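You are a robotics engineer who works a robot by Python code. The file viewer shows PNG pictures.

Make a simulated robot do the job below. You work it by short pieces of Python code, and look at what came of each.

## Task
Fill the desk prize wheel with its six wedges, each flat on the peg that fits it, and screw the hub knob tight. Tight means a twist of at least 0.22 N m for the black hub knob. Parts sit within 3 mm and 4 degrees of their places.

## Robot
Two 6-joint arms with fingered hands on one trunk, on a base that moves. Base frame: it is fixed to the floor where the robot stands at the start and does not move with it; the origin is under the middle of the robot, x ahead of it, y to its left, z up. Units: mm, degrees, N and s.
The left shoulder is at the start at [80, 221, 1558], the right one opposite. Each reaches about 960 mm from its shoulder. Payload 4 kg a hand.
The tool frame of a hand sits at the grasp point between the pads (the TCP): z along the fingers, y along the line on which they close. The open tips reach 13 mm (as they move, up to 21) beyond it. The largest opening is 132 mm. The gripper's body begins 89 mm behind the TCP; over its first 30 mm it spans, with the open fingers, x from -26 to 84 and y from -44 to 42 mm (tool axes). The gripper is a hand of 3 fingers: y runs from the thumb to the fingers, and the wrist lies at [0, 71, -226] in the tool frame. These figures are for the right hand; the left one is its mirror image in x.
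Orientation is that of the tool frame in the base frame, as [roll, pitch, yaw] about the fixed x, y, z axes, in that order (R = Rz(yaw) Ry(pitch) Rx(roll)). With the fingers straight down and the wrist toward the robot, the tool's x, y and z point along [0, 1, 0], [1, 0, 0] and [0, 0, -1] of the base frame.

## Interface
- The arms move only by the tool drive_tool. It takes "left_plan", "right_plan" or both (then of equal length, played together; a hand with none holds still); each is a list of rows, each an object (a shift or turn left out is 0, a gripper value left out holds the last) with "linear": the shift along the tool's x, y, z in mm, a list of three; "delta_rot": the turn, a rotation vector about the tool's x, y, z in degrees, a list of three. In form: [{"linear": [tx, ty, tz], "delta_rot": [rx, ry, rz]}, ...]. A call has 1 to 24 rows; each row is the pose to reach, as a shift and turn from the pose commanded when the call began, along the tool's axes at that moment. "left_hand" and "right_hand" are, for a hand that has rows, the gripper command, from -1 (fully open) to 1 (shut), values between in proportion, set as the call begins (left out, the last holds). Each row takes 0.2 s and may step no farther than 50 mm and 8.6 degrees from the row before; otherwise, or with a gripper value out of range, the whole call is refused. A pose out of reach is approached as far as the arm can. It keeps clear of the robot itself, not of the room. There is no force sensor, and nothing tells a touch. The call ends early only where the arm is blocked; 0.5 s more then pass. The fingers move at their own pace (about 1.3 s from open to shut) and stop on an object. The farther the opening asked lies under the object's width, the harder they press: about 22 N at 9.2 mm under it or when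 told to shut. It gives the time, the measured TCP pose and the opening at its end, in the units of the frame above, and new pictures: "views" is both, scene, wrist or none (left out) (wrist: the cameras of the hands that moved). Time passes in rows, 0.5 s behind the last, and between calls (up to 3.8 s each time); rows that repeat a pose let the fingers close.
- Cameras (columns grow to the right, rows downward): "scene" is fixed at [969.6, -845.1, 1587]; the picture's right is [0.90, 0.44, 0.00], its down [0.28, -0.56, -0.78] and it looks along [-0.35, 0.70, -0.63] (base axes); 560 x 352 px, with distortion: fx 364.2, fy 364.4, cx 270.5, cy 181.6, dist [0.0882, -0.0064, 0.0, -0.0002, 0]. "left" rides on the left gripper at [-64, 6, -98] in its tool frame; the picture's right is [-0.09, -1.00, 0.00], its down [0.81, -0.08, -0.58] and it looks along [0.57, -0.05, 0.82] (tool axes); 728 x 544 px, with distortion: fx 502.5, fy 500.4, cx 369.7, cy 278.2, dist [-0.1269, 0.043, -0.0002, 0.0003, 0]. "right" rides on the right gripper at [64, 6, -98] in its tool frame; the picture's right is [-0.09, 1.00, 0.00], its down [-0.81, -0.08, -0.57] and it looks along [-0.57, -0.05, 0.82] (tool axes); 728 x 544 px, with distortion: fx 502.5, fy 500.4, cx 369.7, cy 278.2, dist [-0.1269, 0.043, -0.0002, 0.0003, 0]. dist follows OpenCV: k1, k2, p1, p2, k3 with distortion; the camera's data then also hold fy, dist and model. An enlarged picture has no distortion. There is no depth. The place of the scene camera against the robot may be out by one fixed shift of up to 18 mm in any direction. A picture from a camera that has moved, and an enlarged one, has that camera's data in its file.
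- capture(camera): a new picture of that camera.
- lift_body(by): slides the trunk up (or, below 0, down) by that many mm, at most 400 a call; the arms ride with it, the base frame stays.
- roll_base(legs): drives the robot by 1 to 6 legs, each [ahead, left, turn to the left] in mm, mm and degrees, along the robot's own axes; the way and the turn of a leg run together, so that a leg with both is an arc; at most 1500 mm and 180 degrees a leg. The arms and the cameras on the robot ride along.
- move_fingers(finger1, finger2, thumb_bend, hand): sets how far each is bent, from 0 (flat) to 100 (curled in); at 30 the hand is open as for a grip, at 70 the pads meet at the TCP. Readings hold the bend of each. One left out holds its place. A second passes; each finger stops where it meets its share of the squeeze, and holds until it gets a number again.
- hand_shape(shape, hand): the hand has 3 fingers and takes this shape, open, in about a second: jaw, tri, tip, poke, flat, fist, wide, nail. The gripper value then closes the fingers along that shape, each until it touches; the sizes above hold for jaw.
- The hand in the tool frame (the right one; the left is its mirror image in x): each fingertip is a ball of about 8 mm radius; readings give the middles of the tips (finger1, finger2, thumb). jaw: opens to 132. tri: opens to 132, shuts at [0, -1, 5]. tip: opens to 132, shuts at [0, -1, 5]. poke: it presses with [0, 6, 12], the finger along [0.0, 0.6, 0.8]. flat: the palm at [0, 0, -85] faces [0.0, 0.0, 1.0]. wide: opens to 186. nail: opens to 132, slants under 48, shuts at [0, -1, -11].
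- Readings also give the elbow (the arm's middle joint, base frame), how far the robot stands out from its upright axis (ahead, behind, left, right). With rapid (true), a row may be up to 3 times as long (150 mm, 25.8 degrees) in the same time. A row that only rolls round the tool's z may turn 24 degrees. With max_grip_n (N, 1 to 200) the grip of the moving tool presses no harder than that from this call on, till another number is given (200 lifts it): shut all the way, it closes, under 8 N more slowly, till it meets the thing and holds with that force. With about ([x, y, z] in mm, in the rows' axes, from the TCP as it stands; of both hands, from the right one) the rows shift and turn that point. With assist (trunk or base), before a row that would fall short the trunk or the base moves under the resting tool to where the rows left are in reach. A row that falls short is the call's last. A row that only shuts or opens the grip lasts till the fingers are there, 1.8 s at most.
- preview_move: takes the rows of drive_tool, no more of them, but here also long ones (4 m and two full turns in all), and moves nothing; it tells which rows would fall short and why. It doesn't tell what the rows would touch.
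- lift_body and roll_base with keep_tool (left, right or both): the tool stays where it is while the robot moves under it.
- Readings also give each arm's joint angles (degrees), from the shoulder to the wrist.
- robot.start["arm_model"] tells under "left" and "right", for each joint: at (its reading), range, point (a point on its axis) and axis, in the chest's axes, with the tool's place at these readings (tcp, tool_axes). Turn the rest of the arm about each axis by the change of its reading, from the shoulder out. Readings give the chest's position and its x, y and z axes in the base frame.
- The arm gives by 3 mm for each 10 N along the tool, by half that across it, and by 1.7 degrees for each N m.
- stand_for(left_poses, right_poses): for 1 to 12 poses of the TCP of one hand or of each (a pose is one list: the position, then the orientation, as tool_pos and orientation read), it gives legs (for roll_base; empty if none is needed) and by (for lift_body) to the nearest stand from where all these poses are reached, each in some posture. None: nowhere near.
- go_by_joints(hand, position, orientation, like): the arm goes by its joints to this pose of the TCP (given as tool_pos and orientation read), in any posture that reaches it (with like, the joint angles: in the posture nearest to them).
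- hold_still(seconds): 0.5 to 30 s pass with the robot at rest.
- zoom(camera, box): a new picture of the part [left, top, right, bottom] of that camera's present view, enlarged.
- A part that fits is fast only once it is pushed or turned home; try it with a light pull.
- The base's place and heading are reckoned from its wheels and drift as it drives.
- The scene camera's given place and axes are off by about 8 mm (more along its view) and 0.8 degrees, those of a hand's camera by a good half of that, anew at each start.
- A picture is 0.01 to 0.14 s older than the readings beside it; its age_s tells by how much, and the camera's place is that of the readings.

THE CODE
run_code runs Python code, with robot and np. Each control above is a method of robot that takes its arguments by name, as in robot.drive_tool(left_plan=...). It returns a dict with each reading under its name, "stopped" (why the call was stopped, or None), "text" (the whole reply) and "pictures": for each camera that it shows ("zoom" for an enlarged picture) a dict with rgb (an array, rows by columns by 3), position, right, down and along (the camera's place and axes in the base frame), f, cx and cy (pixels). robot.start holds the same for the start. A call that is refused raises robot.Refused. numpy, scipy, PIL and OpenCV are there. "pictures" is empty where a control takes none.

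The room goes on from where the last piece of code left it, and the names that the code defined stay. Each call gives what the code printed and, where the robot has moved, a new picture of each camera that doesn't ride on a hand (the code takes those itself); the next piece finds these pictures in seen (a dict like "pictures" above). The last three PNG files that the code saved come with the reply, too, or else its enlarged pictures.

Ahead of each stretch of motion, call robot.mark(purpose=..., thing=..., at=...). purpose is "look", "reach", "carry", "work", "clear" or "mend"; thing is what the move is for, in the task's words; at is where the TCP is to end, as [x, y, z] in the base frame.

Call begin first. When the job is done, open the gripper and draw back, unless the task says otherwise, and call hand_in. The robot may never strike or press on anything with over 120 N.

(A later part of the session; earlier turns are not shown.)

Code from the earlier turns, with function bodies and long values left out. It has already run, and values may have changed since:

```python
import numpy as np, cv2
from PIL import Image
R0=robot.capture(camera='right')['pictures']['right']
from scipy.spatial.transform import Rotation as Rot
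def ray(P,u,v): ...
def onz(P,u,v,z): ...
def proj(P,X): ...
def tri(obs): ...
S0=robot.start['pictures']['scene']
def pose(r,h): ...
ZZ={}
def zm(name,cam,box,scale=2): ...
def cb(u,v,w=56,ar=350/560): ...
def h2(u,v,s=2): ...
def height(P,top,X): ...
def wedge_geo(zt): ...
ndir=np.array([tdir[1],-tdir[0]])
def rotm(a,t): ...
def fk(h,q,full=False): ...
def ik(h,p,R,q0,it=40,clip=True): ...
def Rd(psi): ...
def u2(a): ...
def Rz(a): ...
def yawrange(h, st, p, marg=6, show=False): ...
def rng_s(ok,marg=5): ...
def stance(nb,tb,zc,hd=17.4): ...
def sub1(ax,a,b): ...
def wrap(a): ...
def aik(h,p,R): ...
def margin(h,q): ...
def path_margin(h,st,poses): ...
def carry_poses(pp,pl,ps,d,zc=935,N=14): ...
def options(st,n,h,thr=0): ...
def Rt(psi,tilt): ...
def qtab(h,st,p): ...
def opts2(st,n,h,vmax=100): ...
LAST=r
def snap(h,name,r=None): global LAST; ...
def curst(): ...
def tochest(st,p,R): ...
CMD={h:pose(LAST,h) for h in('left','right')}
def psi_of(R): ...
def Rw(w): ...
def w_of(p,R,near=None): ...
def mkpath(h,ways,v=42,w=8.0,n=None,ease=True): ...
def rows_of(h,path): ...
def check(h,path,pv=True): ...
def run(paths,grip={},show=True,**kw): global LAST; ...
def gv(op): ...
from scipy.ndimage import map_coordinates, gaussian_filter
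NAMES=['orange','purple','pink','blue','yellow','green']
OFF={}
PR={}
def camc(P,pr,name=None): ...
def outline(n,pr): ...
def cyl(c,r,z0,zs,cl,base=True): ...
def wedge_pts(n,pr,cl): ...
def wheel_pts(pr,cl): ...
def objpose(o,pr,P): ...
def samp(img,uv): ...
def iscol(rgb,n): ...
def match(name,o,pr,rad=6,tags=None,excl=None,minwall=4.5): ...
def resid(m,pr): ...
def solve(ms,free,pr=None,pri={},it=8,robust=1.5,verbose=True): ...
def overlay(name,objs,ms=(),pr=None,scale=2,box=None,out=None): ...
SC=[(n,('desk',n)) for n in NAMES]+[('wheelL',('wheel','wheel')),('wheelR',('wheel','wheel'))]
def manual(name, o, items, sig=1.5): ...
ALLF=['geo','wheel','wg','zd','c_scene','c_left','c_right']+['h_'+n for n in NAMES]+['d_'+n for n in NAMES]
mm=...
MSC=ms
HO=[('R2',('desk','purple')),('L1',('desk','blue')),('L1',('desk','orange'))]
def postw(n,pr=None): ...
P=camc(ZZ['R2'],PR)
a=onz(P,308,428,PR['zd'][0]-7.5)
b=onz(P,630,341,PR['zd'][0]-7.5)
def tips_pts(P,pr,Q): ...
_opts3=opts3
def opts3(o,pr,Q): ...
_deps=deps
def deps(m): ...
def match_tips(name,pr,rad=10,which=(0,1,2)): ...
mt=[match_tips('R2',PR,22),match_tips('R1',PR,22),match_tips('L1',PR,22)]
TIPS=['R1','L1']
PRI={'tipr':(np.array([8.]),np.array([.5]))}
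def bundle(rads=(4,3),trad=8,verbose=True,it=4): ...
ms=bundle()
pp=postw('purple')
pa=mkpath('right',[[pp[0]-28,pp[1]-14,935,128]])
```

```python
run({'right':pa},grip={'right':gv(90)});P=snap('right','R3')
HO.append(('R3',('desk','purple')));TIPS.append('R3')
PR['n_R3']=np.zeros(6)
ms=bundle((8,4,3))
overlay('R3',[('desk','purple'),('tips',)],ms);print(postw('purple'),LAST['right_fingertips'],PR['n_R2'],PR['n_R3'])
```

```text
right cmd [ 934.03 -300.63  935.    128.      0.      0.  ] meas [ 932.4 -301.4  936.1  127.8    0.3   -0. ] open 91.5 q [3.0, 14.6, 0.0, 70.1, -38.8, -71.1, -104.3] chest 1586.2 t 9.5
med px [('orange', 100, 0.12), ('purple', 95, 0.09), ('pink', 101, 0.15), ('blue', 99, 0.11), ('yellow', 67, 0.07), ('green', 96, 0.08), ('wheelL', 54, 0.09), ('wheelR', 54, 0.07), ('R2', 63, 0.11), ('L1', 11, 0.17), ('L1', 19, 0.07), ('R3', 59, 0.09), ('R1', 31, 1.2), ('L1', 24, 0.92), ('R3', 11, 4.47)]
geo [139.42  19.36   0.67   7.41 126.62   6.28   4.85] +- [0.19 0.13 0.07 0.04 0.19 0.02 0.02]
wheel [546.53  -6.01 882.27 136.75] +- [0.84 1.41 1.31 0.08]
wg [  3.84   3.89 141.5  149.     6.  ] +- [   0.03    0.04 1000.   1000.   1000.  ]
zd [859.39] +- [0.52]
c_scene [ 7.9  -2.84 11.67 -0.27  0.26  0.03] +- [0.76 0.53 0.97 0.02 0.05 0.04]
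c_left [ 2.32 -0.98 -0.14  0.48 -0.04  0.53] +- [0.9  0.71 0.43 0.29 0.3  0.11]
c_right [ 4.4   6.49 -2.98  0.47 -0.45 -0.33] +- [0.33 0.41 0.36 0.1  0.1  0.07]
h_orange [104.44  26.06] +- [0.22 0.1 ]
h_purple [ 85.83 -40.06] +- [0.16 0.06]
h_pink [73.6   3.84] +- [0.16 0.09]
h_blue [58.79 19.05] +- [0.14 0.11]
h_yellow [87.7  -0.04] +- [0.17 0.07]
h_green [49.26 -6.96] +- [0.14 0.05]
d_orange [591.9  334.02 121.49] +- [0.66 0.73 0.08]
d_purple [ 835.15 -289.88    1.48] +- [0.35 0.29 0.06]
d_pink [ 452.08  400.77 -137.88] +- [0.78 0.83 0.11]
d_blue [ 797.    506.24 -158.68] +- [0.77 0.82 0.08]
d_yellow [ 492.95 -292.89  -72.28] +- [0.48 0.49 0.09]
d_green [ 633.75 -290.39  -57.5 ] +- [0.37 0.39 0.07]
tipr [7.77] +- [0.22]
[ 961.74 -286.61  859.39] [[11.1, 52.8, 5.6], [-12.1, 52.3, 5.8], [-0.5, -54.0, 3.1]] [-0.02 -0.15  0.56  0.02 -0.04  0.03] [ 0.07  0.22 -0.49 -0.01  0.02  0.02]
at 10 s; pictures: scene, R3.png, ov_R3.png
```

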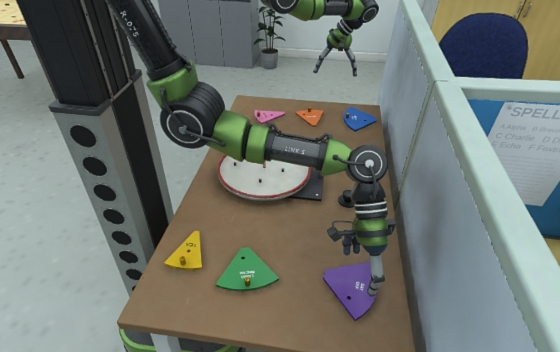

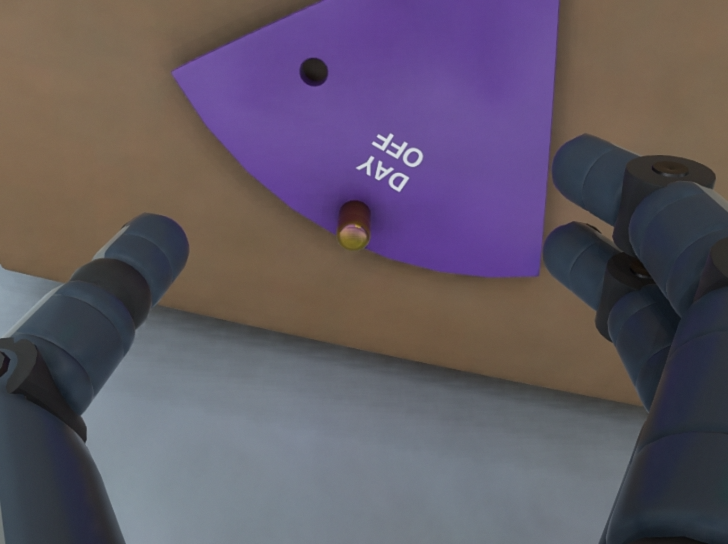

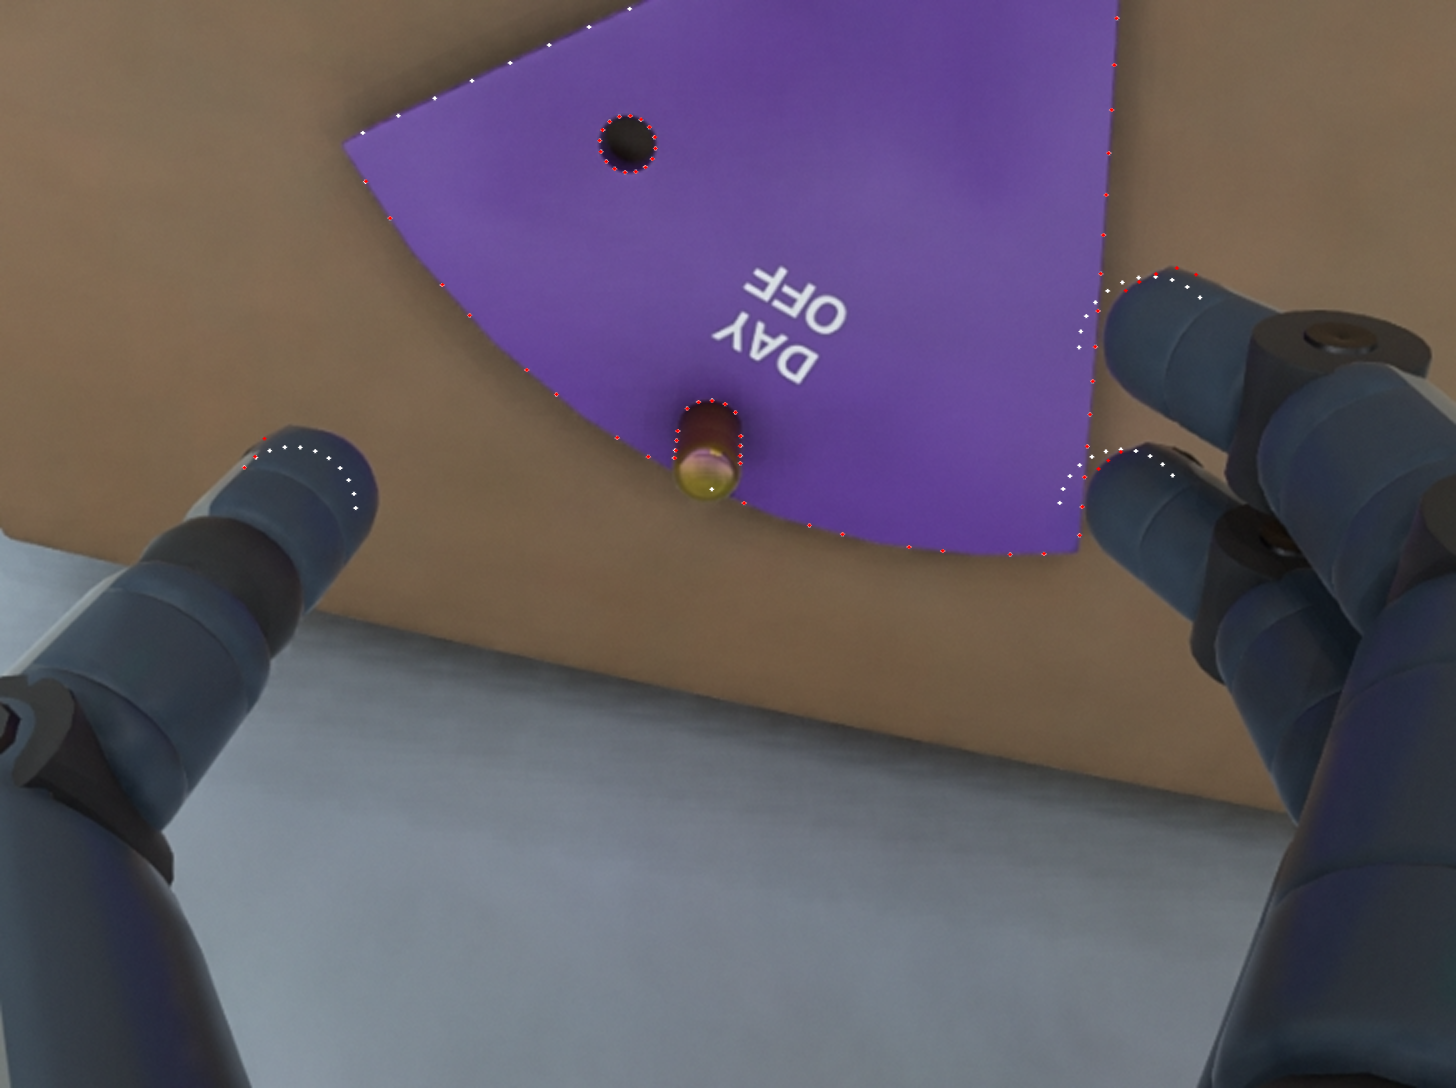

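```python
for nm in('R1','R2','R3','L1'):
    P=ZZ[nm];M=np.array([P['right'],P['down'],P['along']]).T
    print(nm,P['tR'].T@(P['position']-P['tp']),Rot.from_matrix(P['tR'].T@M).as_euler('xyz',degrees=True),P['age_s'])
for h in('right','left'):
    P=robot.start['pictures'][h];tp,tR=pose(robot.start,h);M=np.array([P['right'],P['down'],P['along']]).T
    print(h,tR.T@(P['position']-tp),Rot.from_matrix(tR.T@M).as_euler('xyz',degrees=True))
c=robot.capture(camera='right');print(c['text'],c['taken'],c['pictures']['right']['position'],ZZ['R3']['position'])
pv=robot.preview_move(right_plan=[dict(linear=[0,0,0])]);print(pv.keys(),pv['text'])
print(LAST['text'])
```

```text
R1 [ 63.52   4.47 -97.91] [-35.09  -0.01  95.34] 0.054
R2 [ 63.93   5.47 -97.8 ] [-35.2   -0.    95.18] 0.051
R3 [ 64.18   6.   -96.93] [-35.25   0.18  95.38] 0.03
L1 [-63.86   6.07 -98.1 ] [-35.15   0.15 -95.28] 0.022
right [ 64.     6.23 -97.71] [-35.07   0.11  95.3 ]
left [-66.     5.96 -98.52] [-35.19  -0.14 -95.22]
taken  [ 877.7 -335.6 1033. ] [ 877.7 -335.6 1033. ]
dict_keys(['stopped', 'text', 'every row is in reach', 'right fingertips at the last pose, as now bent (base frame)', 'pictures']) every row is in reach
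right fingertips at the last pose, as now bent (base frame): [[890.0, -266.0, 930.0], [909.0, -251.0, 930.0], [965.0, -343.0, 932.0]]
time_s: 9.5
left_tool_pos: [593.5, 515.8, 1013.2]
left_orientation: [-180.0, 0.0, 107.9]
left_opening: 131.9
left_shape: jaw
left_bend: [30.0, 30.0, 30.0]
left_fingertips: [[-12.0, 74.4, 4.8], [12.2, 75.0, 4.7], [-0.4, -75.3, 4.0]]
left_joint angles: [35.4, 39.3, 0.0, 43.5, -24.3, -115.1, -39.4]
left_elbow: [459.9, 265.5, 1322.9]
right_tool_pos: [932.4, -301.4, 936.1]
right_orientation: [-179.7, 0.0, -142.2]
right_opening: 91.5
right_shape: jaw
right_bend: [43.0, 43.0, 42.0]
right_fingertips: [[11.1, 52.8, 5.6], [-12.1, 52.3, 5.8], [-0.5, -54.0, 3.1]]
right_joint angles: [3.0, 14.6, 0.0, 70.1, -38.8, -71.1, -104.3]
right_elbow: [560.8, -333.4, 1234.3]
right joints allow a turn about the tool's z of: [290.0, -50.0]
trunk travel left (down, up): [-839.0, 1.0]
robot x, y, heading: [286.7, -180.7, 17.9]
stands out: [641.0, 290.0, 626.0, 387.0]
chest position: [293.4, -179.1, 1586.2]
chest axes: [[0.9519, 0.3063, -0.003], [-0.3063, 0.9519, -0.0009], [0.0026, 0.0017, 1.0]]
at 10 s; pictures: scene
```

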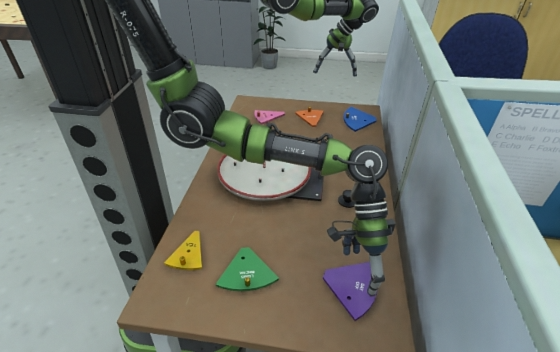

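```python
MOUNT={'right':(np.array([64,6,-98.]),Rot.from_euler('xyz',[-35.17,0.05,95.29],degrees=True).as_matrix()),'left':(np.array([-64,6,-98.]),Rot.from_euler('xyz',[-35.17,-0.05,-95.29],degrees=True).as_matrix())}
def settool(P):
    M=np.array([P['right'],P['down'],P['along']],float).T;U,_,Vt=np.linalg.svd(M);M=U@Vt
    t,Rm=MOUNT[P['hand']];P['tR']=M@Rm.T;P['tp']=np.array(P['position'])-P['tR']@t
for nm in('R1','R2','R3','L1'):settool(ZZ[nm])
def snap(h,name):
    P=dict(robot.capture(camera=h)['pictures'][h]);P['hand']=h;settool(P);P['tips']=np.array(LAST[h+'_fingertips']);ZZ[name]=P
    PR['n_'+name]=np.zeros(6);PRI['n_'+name]=(np.zeros(6),np.r_[[.4]*3,[.08]*3])
    Image.fromarray(P['rgb']).save(name+'.png');print(name,'tool by camera',w_of(P['tp'],P['tR']));return P
for nm in('R2','R3','L1'):PRI['n_'+nm]=(np.zeros(6),np.r_[[.4]*3,[.08]*3])
def tips_pts(P,pr,Q):
    X=[];N=[];T=[];tag=[];P0=P
    for k,c in enumerate(P['tips']):
        cw=P['tp']+P['tR']@c;v=Q['position']-cw;D=np.linalg.norm(v);v=v/D;r=pr['tipr'][0]
        f=P['tR']@np.array([0,np.sign(c[1])*(0.1 if abs(c[1])>68 else -0.7),1.]);a=f-v*(f@v);a/=np.linalg.norm(a);b=np.cross(v,a)
        for t in np.radians(np.linspace(-65,65,11)):
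            e=a*np.cos(t)+b*np.sin(t);nn=v*r/D+e*np.sqrt(1-(r/D)**2)
            X.append(cw+r*nn);N.append(nn);T.append(np.cross(v,e));tag.append('tip%d'%k)
    return np.array(X),np.array(N),np.array(T),np.array(tag),np.eye(3)
def opts3(o,pr,Q):
    if o[0]=='tips':return tips_pts(Q,pr,Q)
    return _opts3(o,pr,Q)
def resid(m,pr):
    Q=camc(ZZ[m['name']],pr,None if m['o'][0]=='tips' else m['name'])
    if 'fn' in m: return ((proj(Q,m['fn'](pr,Q))-m['uv'])/m['sig']).ravel()
    if len(m['idx'])==0:return np.zeros(0)
    X=opts3(m['o'],pr,Q)[0][m['idx']]
    return np.sum((proj(Q,X)-m['uv'])*m['n'],1)/m['sig']
ms=bundle((4,),16,False,6);ms=bundle((3,),10)
overlay('R3',[('desk','purple'),('tips',)],ms);print(postw('purple'),PR['n_R2'],PR['n_R3'],w_of(ZZ['R3']['tp'],ZZ['R3']['tR']))
```

```text
med px [('orange', 100, 0.13), ('purple', 95, 0.09), ('pink', 101, 0.15), ('blue', 99, 0.11), ('yellow', 67, 0.07), ('green', 96, 0.08), ('wheelL', 54, 0.08), ('wheelR', 54, 0.07), ('R2', 64, 0.09), ('L1', 11, 0.15), ('L1', 18, 0.12), ('R3', 59, 0.08), ('R1', 31, 1.39), ('L1', 26, 0.85), ('R3', 24, 2.0)]
geo [139.68  19.38   0.65   7.42 126.85   6.29   4.86] +- [0.21 0.13 0.07 0.04 0.2  0.02 0.02]
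wheel [546.7   -8.08 882.75 136.79] +- [0.89 1.43 1.35 0.08]
wg [  3.85   3.9  141.5  149.     6.  ] +- [   0.03    0.04 1000.   1000.   1000.  ]
zd [859.48] +- [0.61]
c_scene [ 7.94 -1.88  7.96 -0.27  0.22  0.  ] +- [0.83 0.6  1.07 0.02 0.05 0.04]
c_left [ 3.24 -0.6  -0.3   0.64 -0.16  0.48] +- [0.9  0.68 0.45 0.28 0.3  0.13]
c_right [ 1.93  6.85 -3.2   0.42 -0.4  -0.32] +- [0.31 0.35 0.45 0.11 0.1  0.07]
h_orange [104.62  26.1 ] +- [0.23 0.1 ]
h_purple [ 85.97 -40.13] +- [0.17 0.06]
h_pink [73.73  3.85] +- [0.17 0.09]
h_blue [58.89 19.08] +- [0.15 0.11]
h_yellow [87.85 -0.05] +- [0.18 0.07]
h_green [49.33 -6.97] +- [0.15 0.05]
d_orange [591.69 333.16 121.55] +- [0.72 0.78 0.08]
d_purple [ 835.99 -291.96    1.51] +- [0.41 0.35 0.07]
d_pink [ 451.49  399.88 -137.84] +- [0.85 0.9  0.11]
d_blue [ 797.08  505.78 -158.63] +- [0.82 0.9  0.08]
d_yellow [ 493.04 -295.25  -72.24] +- [0.55 0.54 0.09]
d_green [ 634.15 -292.65  -57.46] +- [0.44 0.44 0.07]
tipr [7.74] +- [0.19]
[ 962.8  -288.61  859.48] [ 0.18  0.09  1.02 -0.03 -0.03  0.03] [ 0.15 -0.09 -0.87  0.06  0.01 -0.  ] [ 932.31 -301.35  935.12  127.71    0.18   -0.09]
at 10 s; pictures: ov_R3.png
```

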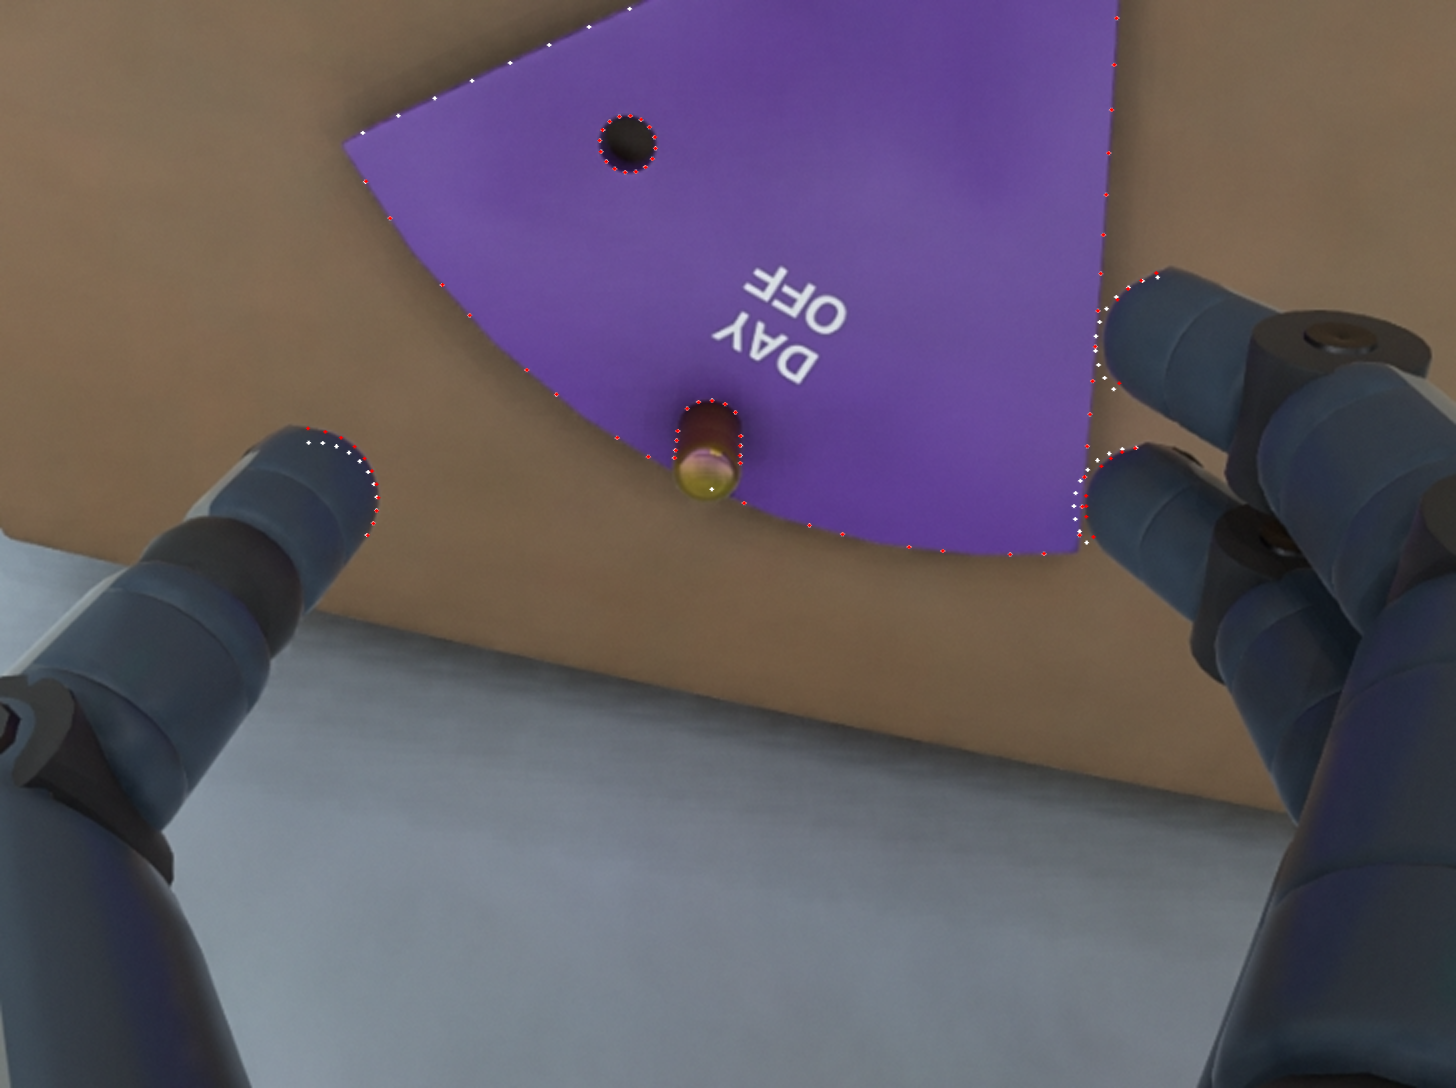

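```python
def target(n,pr=None,key='wheel'):
    pr=pr or PR;w=pr[key];return np.r_[w[:2],w[2]+pr['geo'][3]],w[3]+OFF[n]
def camat(h,w):
    R=Rw(np.r_[w,np.zeros(6-len(w))]);t,Rm=MOUNT[h];M=R@Rm;P={k:R0[k] for k in('f','fy','cx','cy','dist')}
    P.update(position=np.array(w[:3])+R@t,right=M[:,0],down=M[:,1],along=M[:,2],hand=h);return camc(P,PR)
def mg(h,w):
    qs=aik(h,*tochest(0,np.array(w[:3]),Rw(np.r_[w,np.zeros(6-len(w))])))
    return (None,None) if not qs else (round(float(margin(h,qs[0])),1),qs[0].round(0))
def survey(n,h,pss):
    pp=postw(n);d=PR['d_'+n];c,th=target(n);pl=c+np.r_[PR['geo'][4]*u2(th),0]
    for ps in pss:
        w=np.r_[pp+[0,0,16],ps];Q=camat(h,w);hole=np.r_[d[:2]+Rz(d[2])[:2,:2]@PR['h_'+n],PR['zd']]
        p2=float(wrap(ps+th-d[2]))
        print(ps,'hole px',proj(Q,hole)[0].round(0),'pick',*mg(h,w),'place psi %.0f'%p2,*mg(h,np.r_[pl+[0,0,16],p2]),'hover',mg(h,np.r_[pl+[0,0,40],p2])[0])
survey('purple','right',[145,150,155,160,165,170])
```

```text
145 hole px [383. -34.] pick 45.3 [   4.   23.   47.  -40.  -49. -109.] place psi 8 14.2 [ -54.  -12.   95.   36. -101.   65.] hover 11.0
150 hole px [406. -31.] pick 46.9 [   4.   22.   49.  -38.  -46. -115.] place psi 13 11.6 [ -54.  -11.   94.   35. -103.   61.] hover 8.3
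155 hole px [429. -25.] pick 48.3 [   5.   21.   50.  -35.  -43. -122.] place psi 18 9.1 [ -55.  -10.   93.   33. -106.   58.] hover 5.8
160 hole px [451. -18.] pick 43.3 [   5.   20.   52.  -32.  -41. -129.] place psi 23 6.8 [ -56.  -10.   93.   32. -108.   54.] hover 3.4
165 hole px [472.  -8.] pick 35.7 [   6.   19.   52.  -28.  -38. -136.] place psi 28 4.6 [ -56.   -9.   92.   30. -110.   50.] hover 1.1
170 hole px [491.   3.] pick 27.4 [   7.   19.   53.  -23.  -36. -145.] place psi 33 2.6 [ -57.   -8.   91.   28. -112.   46.] hover -1.0
at 10 s; pictures: none, as the robot has not moved
```

```python
def grasp_w(n,ps,dz=16,off=(0,2.8)):
    pp=postw(n);R=Rd(ps);return np.r_[pp-R@np.array([off[0],off[1],0])+[0,0,dz],ps]
def bias(h,name): 
    P=ZZ[name];return CMD[h][0]-P['tp']
print(bias('right','R3'))
w=grasp_w('purple',150,36);w[:3]+=[1.5,.5,0]
pa=mkpath('right',[w],v=25,w=6)
run({'right':pa},grip={'right':gv(40)});P=snap('right','R4')
HO.append(('R4',('desk','purple')));TIPS.append('R4')
ms=bundle((8,3),10)
overlay('R4',[('desk','purple'),('tips',)],ms);print(postw('purple'),LAST['right_fingertips'],PR['n_R2'],PR['n_R3'],PR['n_R4'])
```

```text
[ 1.72  0.72 -0.12]
right cmd [ 966.73 -289.51  895.48  150.      0.      0.  ] meas [ 965.3 -290.2  897.1  149.7   -0.1   -0.1] open 37.2 q [4.5, 19.1, 0.0, 56.9, -35.1, -50.3, -119.6] chest 1586.2 t 11.1
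R4 tool by camera [ 964.67 -290.34  896.9   149.62    0.02    0.  ]
med px [('orange', 100, 0.13), ('purple', 95, 0.1), ('pink', 101, 0.15), ('blue', 99, 0.1), ('yellow', 67, 0.07), ('green', 96, 0.08), ('wheelL', 54, 0.09), ('wheelR', 54, 0.07), ('R2', 64, 0.09), ('L1', 11, 0.16), ('L1', 17, 0.1), ('R3', 59, 0.08), ('R4', 31, 0.06), ('R1', 31, 2.05), ('L1', 27, 0.98), ('R3', 24, 1.84), ('R4', 28, 0.99)]
geo [139.77  19.38   0.65   7.43 126.93   6.28   4.86] +- [0.2  0.13 0.07 0.04 0.19 0.02 0.02]
wheel [546.89  -8.28 882.08 136.82] +- [0.85 1.41 1.29 0.08]
wg [  3.85   3.9  141.5  149.     6.  ] +- [   0.03    0.04 1000.   1000.   1000.  ]
zd [858.78] +- [0.52]
c_scene [ 8.57 -1.22  7.53 -0.27  0.2  -0.02] +- [0.76 0.55 0.95 0.02 0.05 0.04]
c_left [ 3.38 -0.91  0.32  0.66 -0.2   0.46] +- [0.89 0.65 0.39 0.28 0.3  0.12]
c_right [ 1.62  6.55 -2.51  0.38 -0.36 -0.37] +- [0.25 0.27 0.41 0.09 0.09 0.07]
h_orange [104.68  26.12] +- [0.23 0.1 ]
h_purple [ 86.01 -40.15] +- [0.17 0.06]
h_pink [73.77  3.86] +- [0.17 0.09]
h_blue [58.92 19.09] +- [0.15 0.11]
h_yellow [87.9  -0.04] +- [0.18 0.07]
h_green [49.36 -6.98] +- [0.15 0.05]
d_orange [591.73 333.19 121.58] +- [0.7  0.78 0.08]
d_purple [ 836.5  -292.14    1.55] +- [0.33 0.29 0.06]
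d_pink [ 451.4   399.86 -137.81] +- [0.83 0.89 0.11]
d_blue [ 797.12  506.01 -158.6 ] +- [0.8  0.88 0.08]
d_yellow [ 493.34 -295.62  -72.21] +- [0.52 0.51 0.09]
d_green [ 634.53 -292.94  -57.43] +- [0.4  0.4  0.07]
tipr [8.11] +- [0.14]
[ 963.38 -288.71  858.78] [[11.4, 26.5, 4.5], [-11.9, 27.0, 4.8], [0.1, -28.7, 4.5]] [ 0.26  0.24  1.14 -0.05 -0.04  0.05] [ 0.04  0.02 -0.88  0.06 -0.02  0.01] [ 0.22 -0.25 -0.    0.    0.03 -0.02]
at 11 s; pictures: scene, R4.png, ov_R4.png
```

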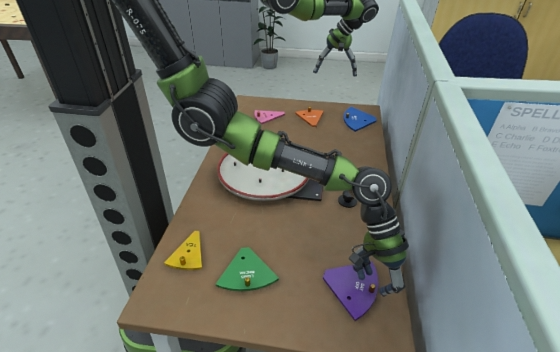

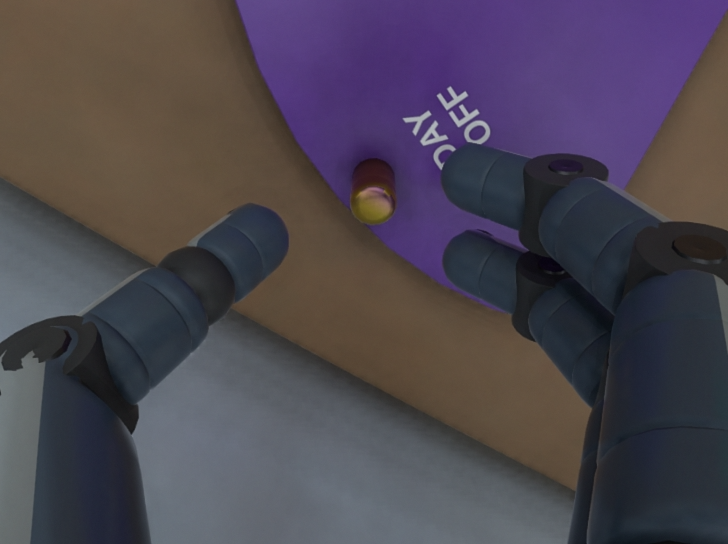

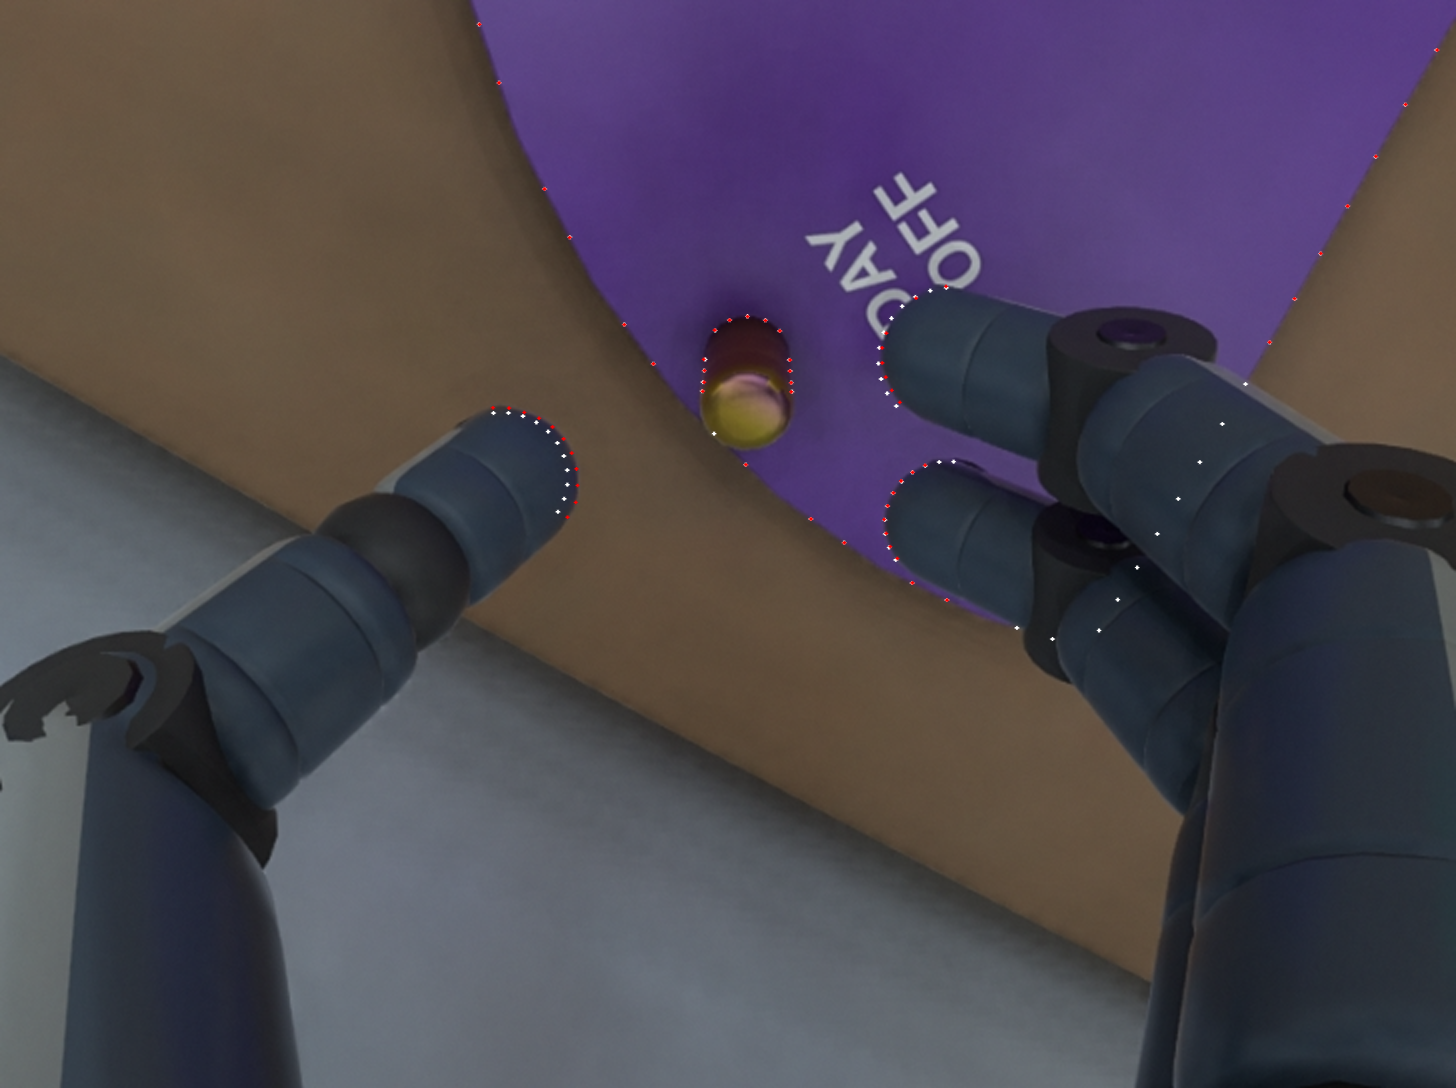

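```python
def campose(Q): return np.array(Q['position']),np.array([Q['right'],Q['down'],Q['along']]).T
def tooleff(name,pr=None):
    pr=pr or PR;P=ZZ[name];c1,M1=campose(camc(P,pr,name));c0,M0=campose(camc(P,pr,None));D=M1@M0.T
    return c1+D@(P['tp']-c0),D@P['tR']
def tocmd(h,name,w):
    # commanded pose that brings the true tool (as seen in picture name) to w
    w=np.r_[w,np.zeros(6-len(w))];p,R=tooleff(name);pc,Rc=CMD[h]
    return w_of(w[:3]+pc-p,Rw(w)@R.T@Rc,near=w[3])
w=tocmd('right','R4',grasp_w('purple',150,15.5));print(w)
pa=mkpath('right',[w],v=9,w=6)
run({'right':pa})
run({'right':[pa[-1]]},grip={'right':1});P=snap('right','R5');print(LAST['right_fingertips'])
```

```text
[ 968.22 -289.27  873.01  150.35   -0.     -0.  ]
right cmd [ 968.22 -289.27  873.01  150.35   -0.     -0.  ] meas [ 966.8 -290.3  874.5  150.2    0.     0.1] open 38.5 q [4.5, 21.5, 0.0, 49.0, -37.8, -45.7, -115.9] chest 1586.3 t 12.3
right cmd [ 968.22 -289.27  873.01  150.35   -0.     -0.  ] meas [ 966.7 -290.4  874.1  150.2   -0.1    0. ] open 2.1 q [4.6, 21.5, 0.0, 48.9, -37.8, -45.6, -115.8] chest 1586.2 t 14.2
R5 tool by camera [ 965.9  -291.11  872.73  150.26   -0.02    0.15]
[[12.7, 2.6, 1.1], [-12.4, 3.6, 2.4], [0.2, -2.9, -0.1]]
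at 14 s; pictures: scene, R5.png
```

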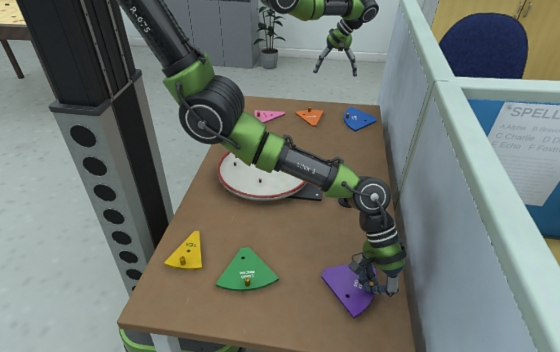

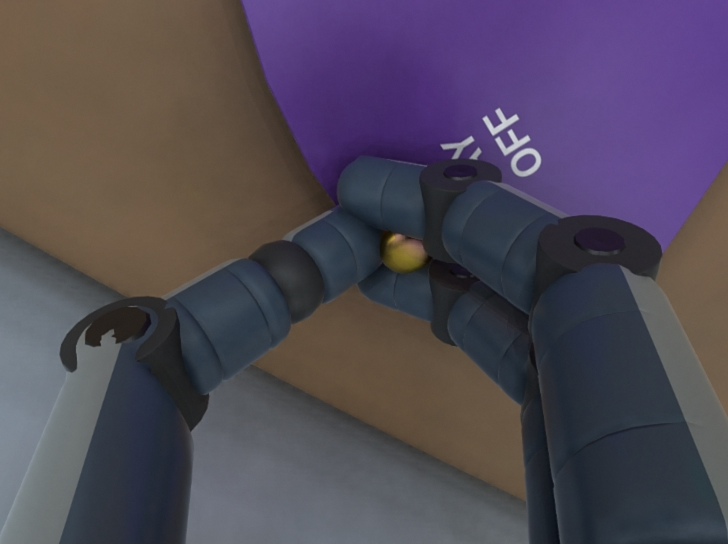

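```python
def szoom(name,X,w=70,cam='scene'):
    S=camc(S0,PR);u,v=proj(S,X)[0];return zm(name,'scene',[float(a) for a in cb(u,v,w)])
szoom('s5',postw('purple')+[-35,0,10],90)
d=PR['d_purple'];PR['f5']=np.r_[d[:2]+8*u2(150),PR['zd'],0,0,d[2]]
o=('free','purple','f5')
for rad in(25,10,4,3):
    ms=[match('R5',o,PR,rad),match('s5',o,PR,rad)]
    solve(ms,['f5','n_R5'],pri=PRI,verbose=rad==3)
print(d,PR['zd'],PR['n_R5'])
def inhand(name,key,n):
    p,R=tooleff(name);t,Rq=objpose(('free',n,key),PR,None)
    return R.T@(t-p),R.T@Rq
t,R=inhand('R5','f5','purple');print('post base in tool',t+R@[PR['geo'][4],0,0])
overlay('R5',[o,('tips',)],ms);overlay('s5',[o],ms)
```

```text
med px [('R5', 9, 0.29), ('s5', 61, 0.07)]
f5 [ 832.31 -289.39  857.21   -0.71   -1.44    1.56] +- [0.05 0.26 0.37 0.1  0.1  0.05]
[ 836.5  -292.14    1.55] [858.78] [-0.4   0.28 -0.02 -0.04 -0.02 -0.04]
post base in tool [-0.95  8.91 12.55]
at 14 s; pictures: s5.png, ov_R5.png, ov_s5.png
```

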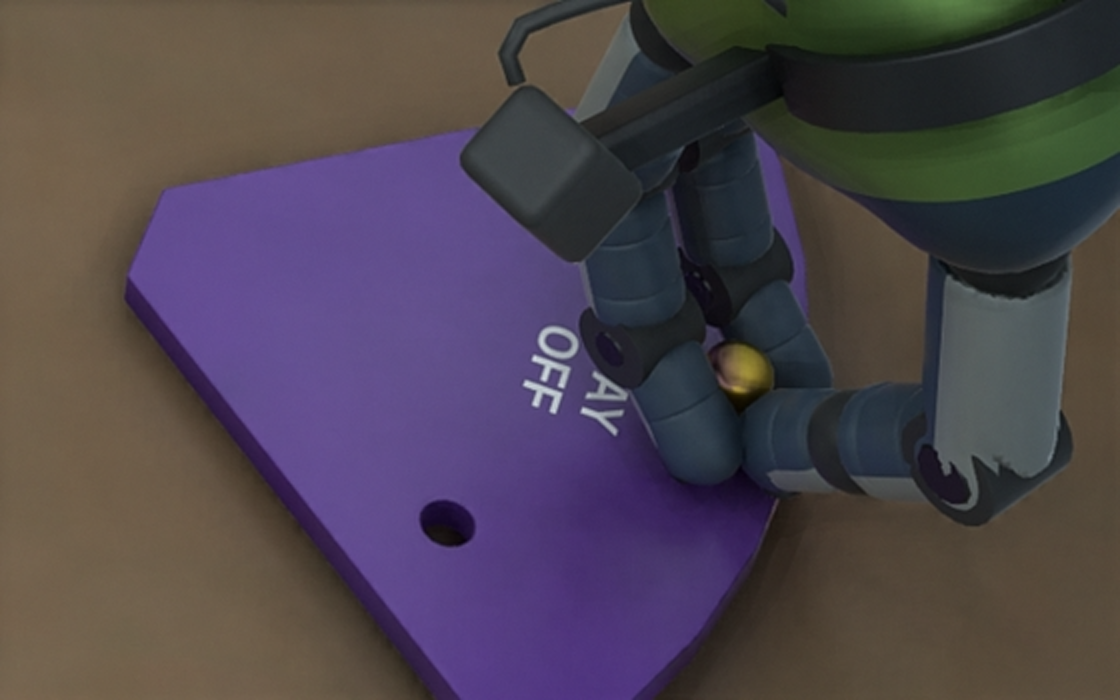

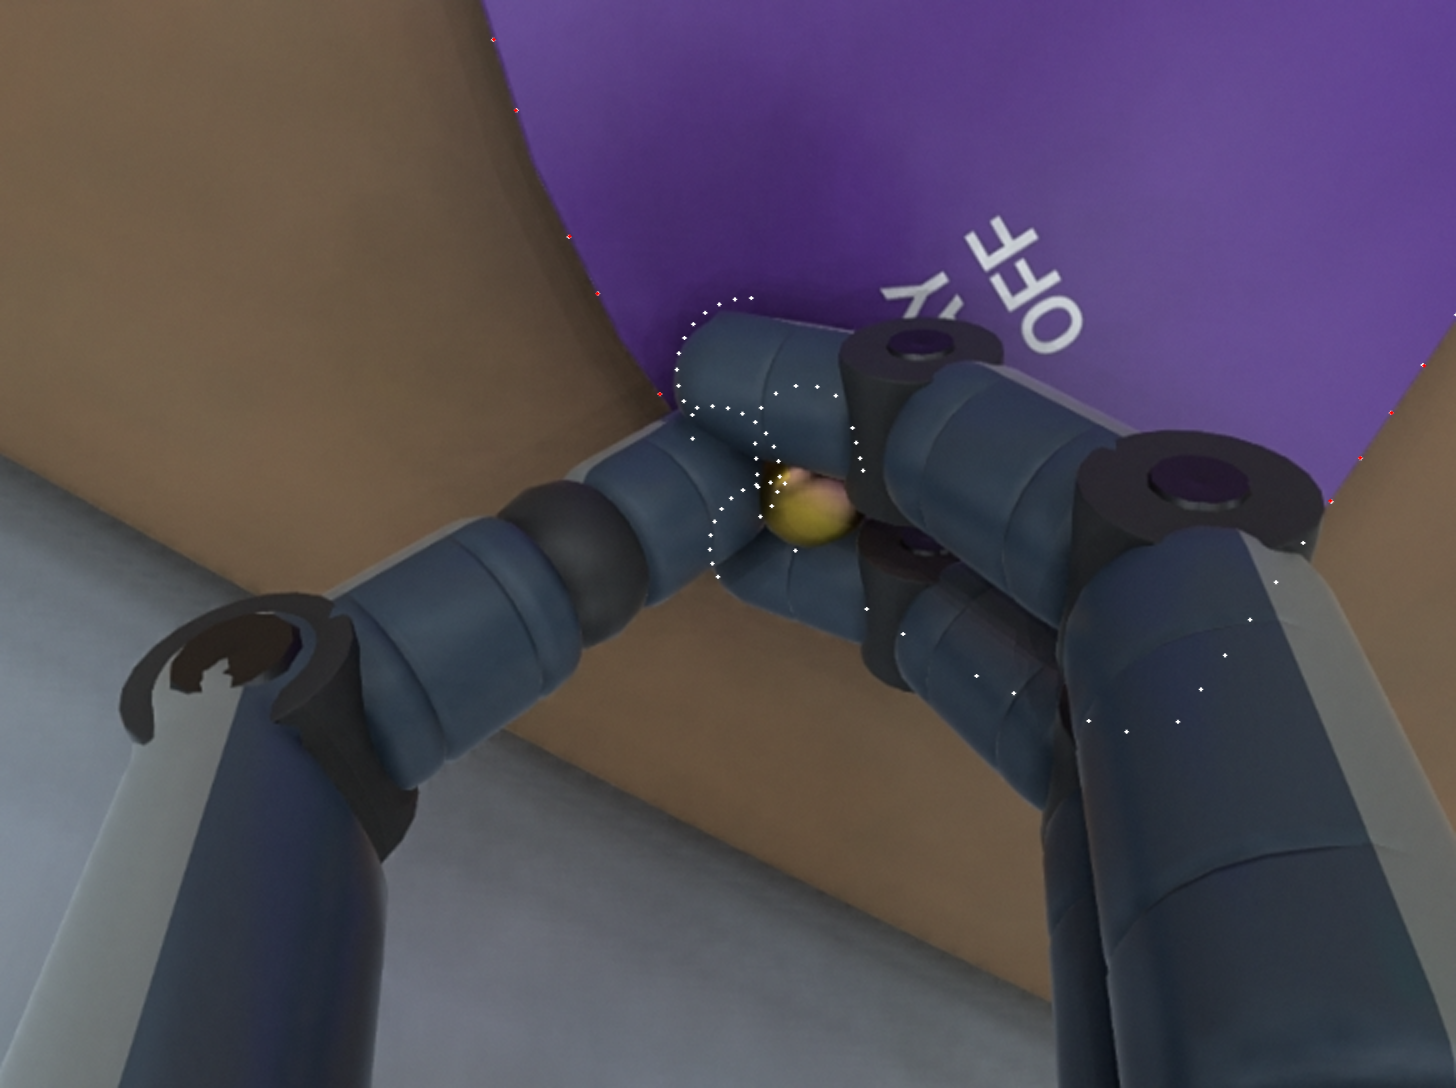

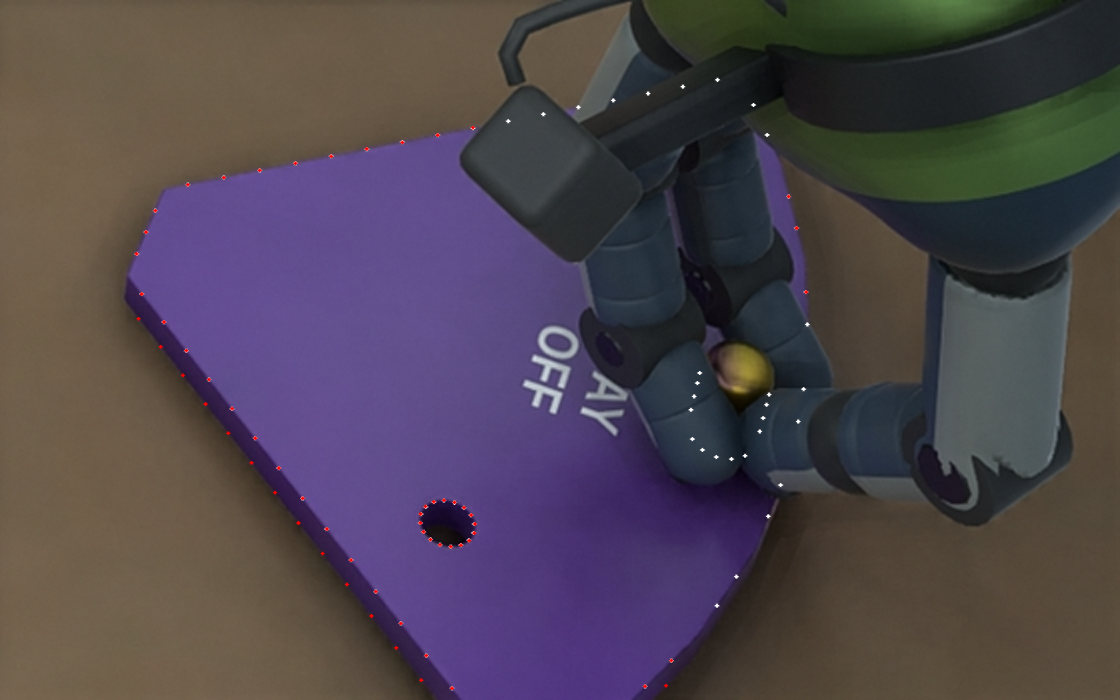

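```python
c,th=target('purple');pl=c+np.r_[PR['geo'][4]*u2(th),16]
robot.mark(purpose='carry',thing='purple wedge',at=[float(x) for x in pl])
w=w_of(*CMD['right'],near=150);w[2]+=24
run({'right':mkpath('right',[w],v=8)});P=snap('right','R6');print(LAST['right_fingertips'])
szoom('s6',postw('purple')+[-45,0,25],110)
PR['f6']=PR['f5']+[0,0,22,0,-2,0]
o=('free','purple','f6')
overlay('s6',[o])
```

```text
right cmd [ 968.22 -289.27  897.01  150.35   -0.     -0.  ] meas [ 967.3 -289.3  898.2  150.2    0.     0. ] open 1.6 q [4.6, 19.2, 0.0, 56.9, -34.9, -50.1, -120.3] chest 1586.3 t 15.6
R6 tool by camera [ 965.72 -289.87  897.47  150.11    0.05   -0.05]
[[12.7, 2.6, 1.1], [-12.4, 3.6, 2.4], [0.2, -2.9, -0.1]]
at 16 s; pictures: scene, R6.png, s6.png, ov_s6.png
```

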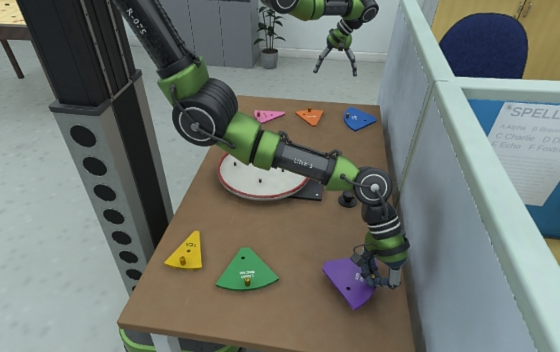

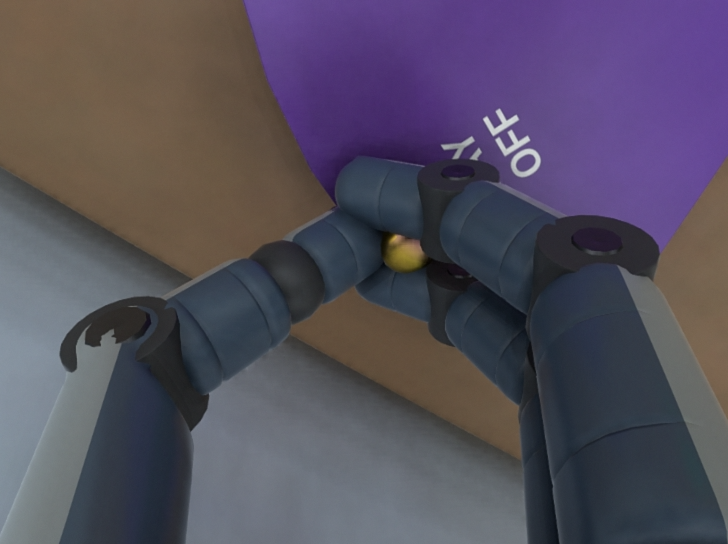

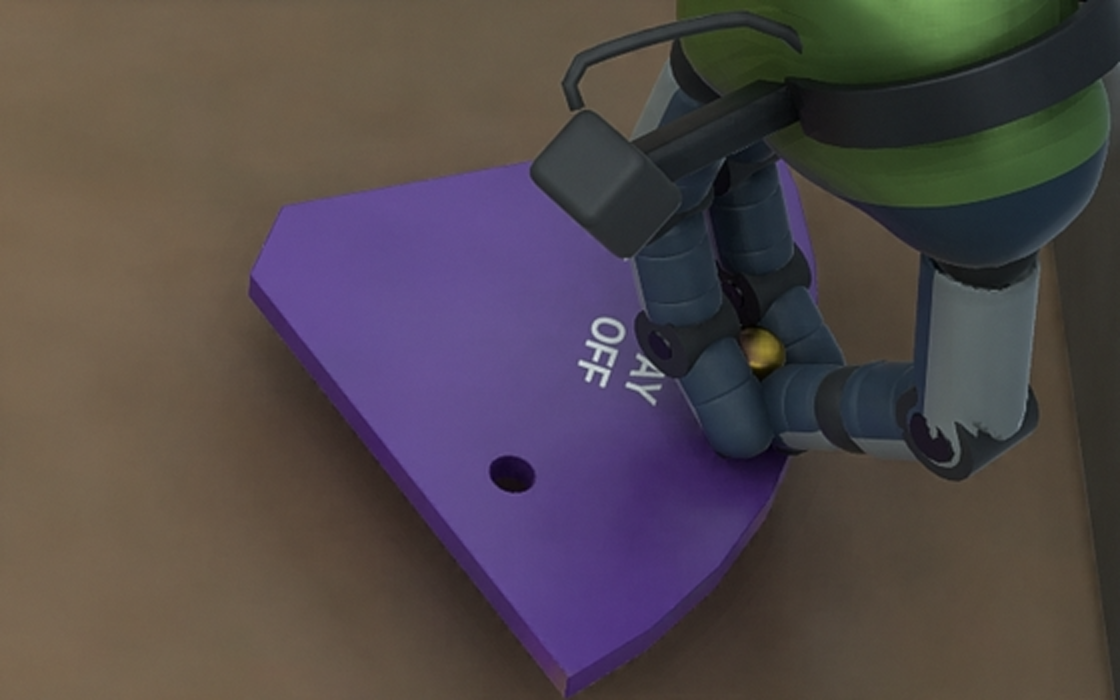

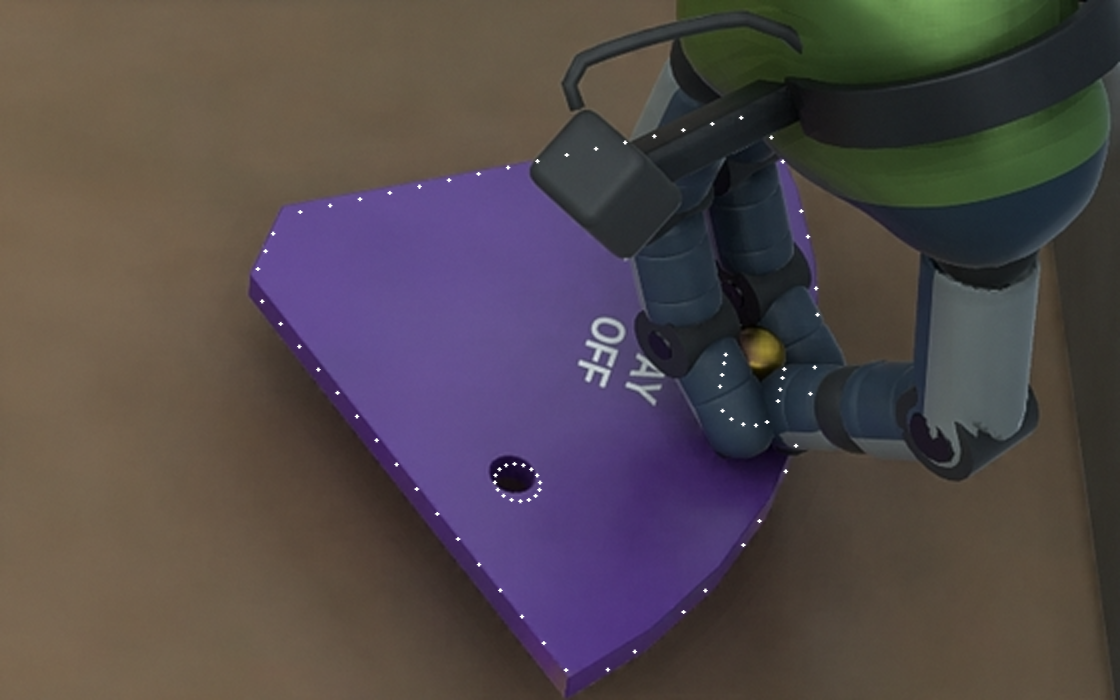

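```python
def wedge_pts(n,pr,cl):
    V=outline(n,pr);X=[];N=[];T=[];tag=[]
    for i in range(len(V)):
        a,b=V[i],V[(i+1)%len(V)];k=30 if i in(0,9) else 4
        t=(b-a)/np.linalg.norm(b-a)
        s=(np.linspace(.03,.97,k) if k>4 else (np.arange(k)+1)/(k+1))
        X.append(np.c_[a+s[:,None]*(b-a),0*s]);N+=[[t[1],-t[0],0]]*k;T+=[[*t,0]]*k;tag+=['top']*k
    X=np.vstack(X);N=np.array(N);T=np.array(T)
    Xb=X-[0,0,pr['geo'][3]];tag=tag+['bot']*len(X)
    t=np.linspace(0,2*np.pi,16,endpoint=False);cs=np.c_[np.cos(t),np.sin(t),0*t]
    Xh=np.r_[pr['h_'+n],0]+pr['geo'][6]*cs;tag+=['hole']*16
    Xp,Np,Tp=cyl(np.array([pr['geo'][4],0]),pr['geo'][5],0,[3,7,11,14],cl);tag+=['post']*len(Xp)
    return np.vstack([X,Xb,Xh,Xp]),np.vstack([N,N,-cs,Np]),np.vstack([T,T,np.c_[-cs[:,1],cs[:,0],0*t],Tp]),np.array(tag)
NP=('top','bot','hole')
o=('free','purple','f6')
for rad in(15,8,4,3):
    ms=[match('R6',o,PR,rad,NP),match('s6',o,PR,rad,NP)]
    solve(ms,['f6','n_R6'],pri=PRI,verbose=rad==3)
def showin(name,key,n):
    t,R=inhand(name,key,n);print(name,'post base in tool',t+R@[PR['geo'][4],0,0],'hole',t+R@np.r_[PR['h_'+n],0],'normal',np.degrees(R[:2,2]),'axis',np.degrees(np.arctan2(R[1,0],R[0,0])).round(2))
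showin('R5','f5','purple');showin('R6','f6','purple');print(PR['n_R6'])
overlay('R6',[o],ms)
```

```text
med px [('R6', 16, 0.09), ('s6', 119, 0.12)]
f6 [ 831.6  -286.6   880.33   -1.69   -2.89    0.18] +- [0.04 0.23 0.33 0.08 0.07 0.04]
R5 post base in tool [-0.95  8.91 12.55] hole [54.6  23.03 13.19] normal [0.26 1.58] axis -121.28
R6 post base in tool [ 0.44  8.75 10.72] hole [55.69 24.02 11.52] normal [-0.07  3.25] axis -120.11
[-0.41  0.05  0.05  0.   -0.03 -0.03]
at 16 s; pictures: ov_R6.png
```

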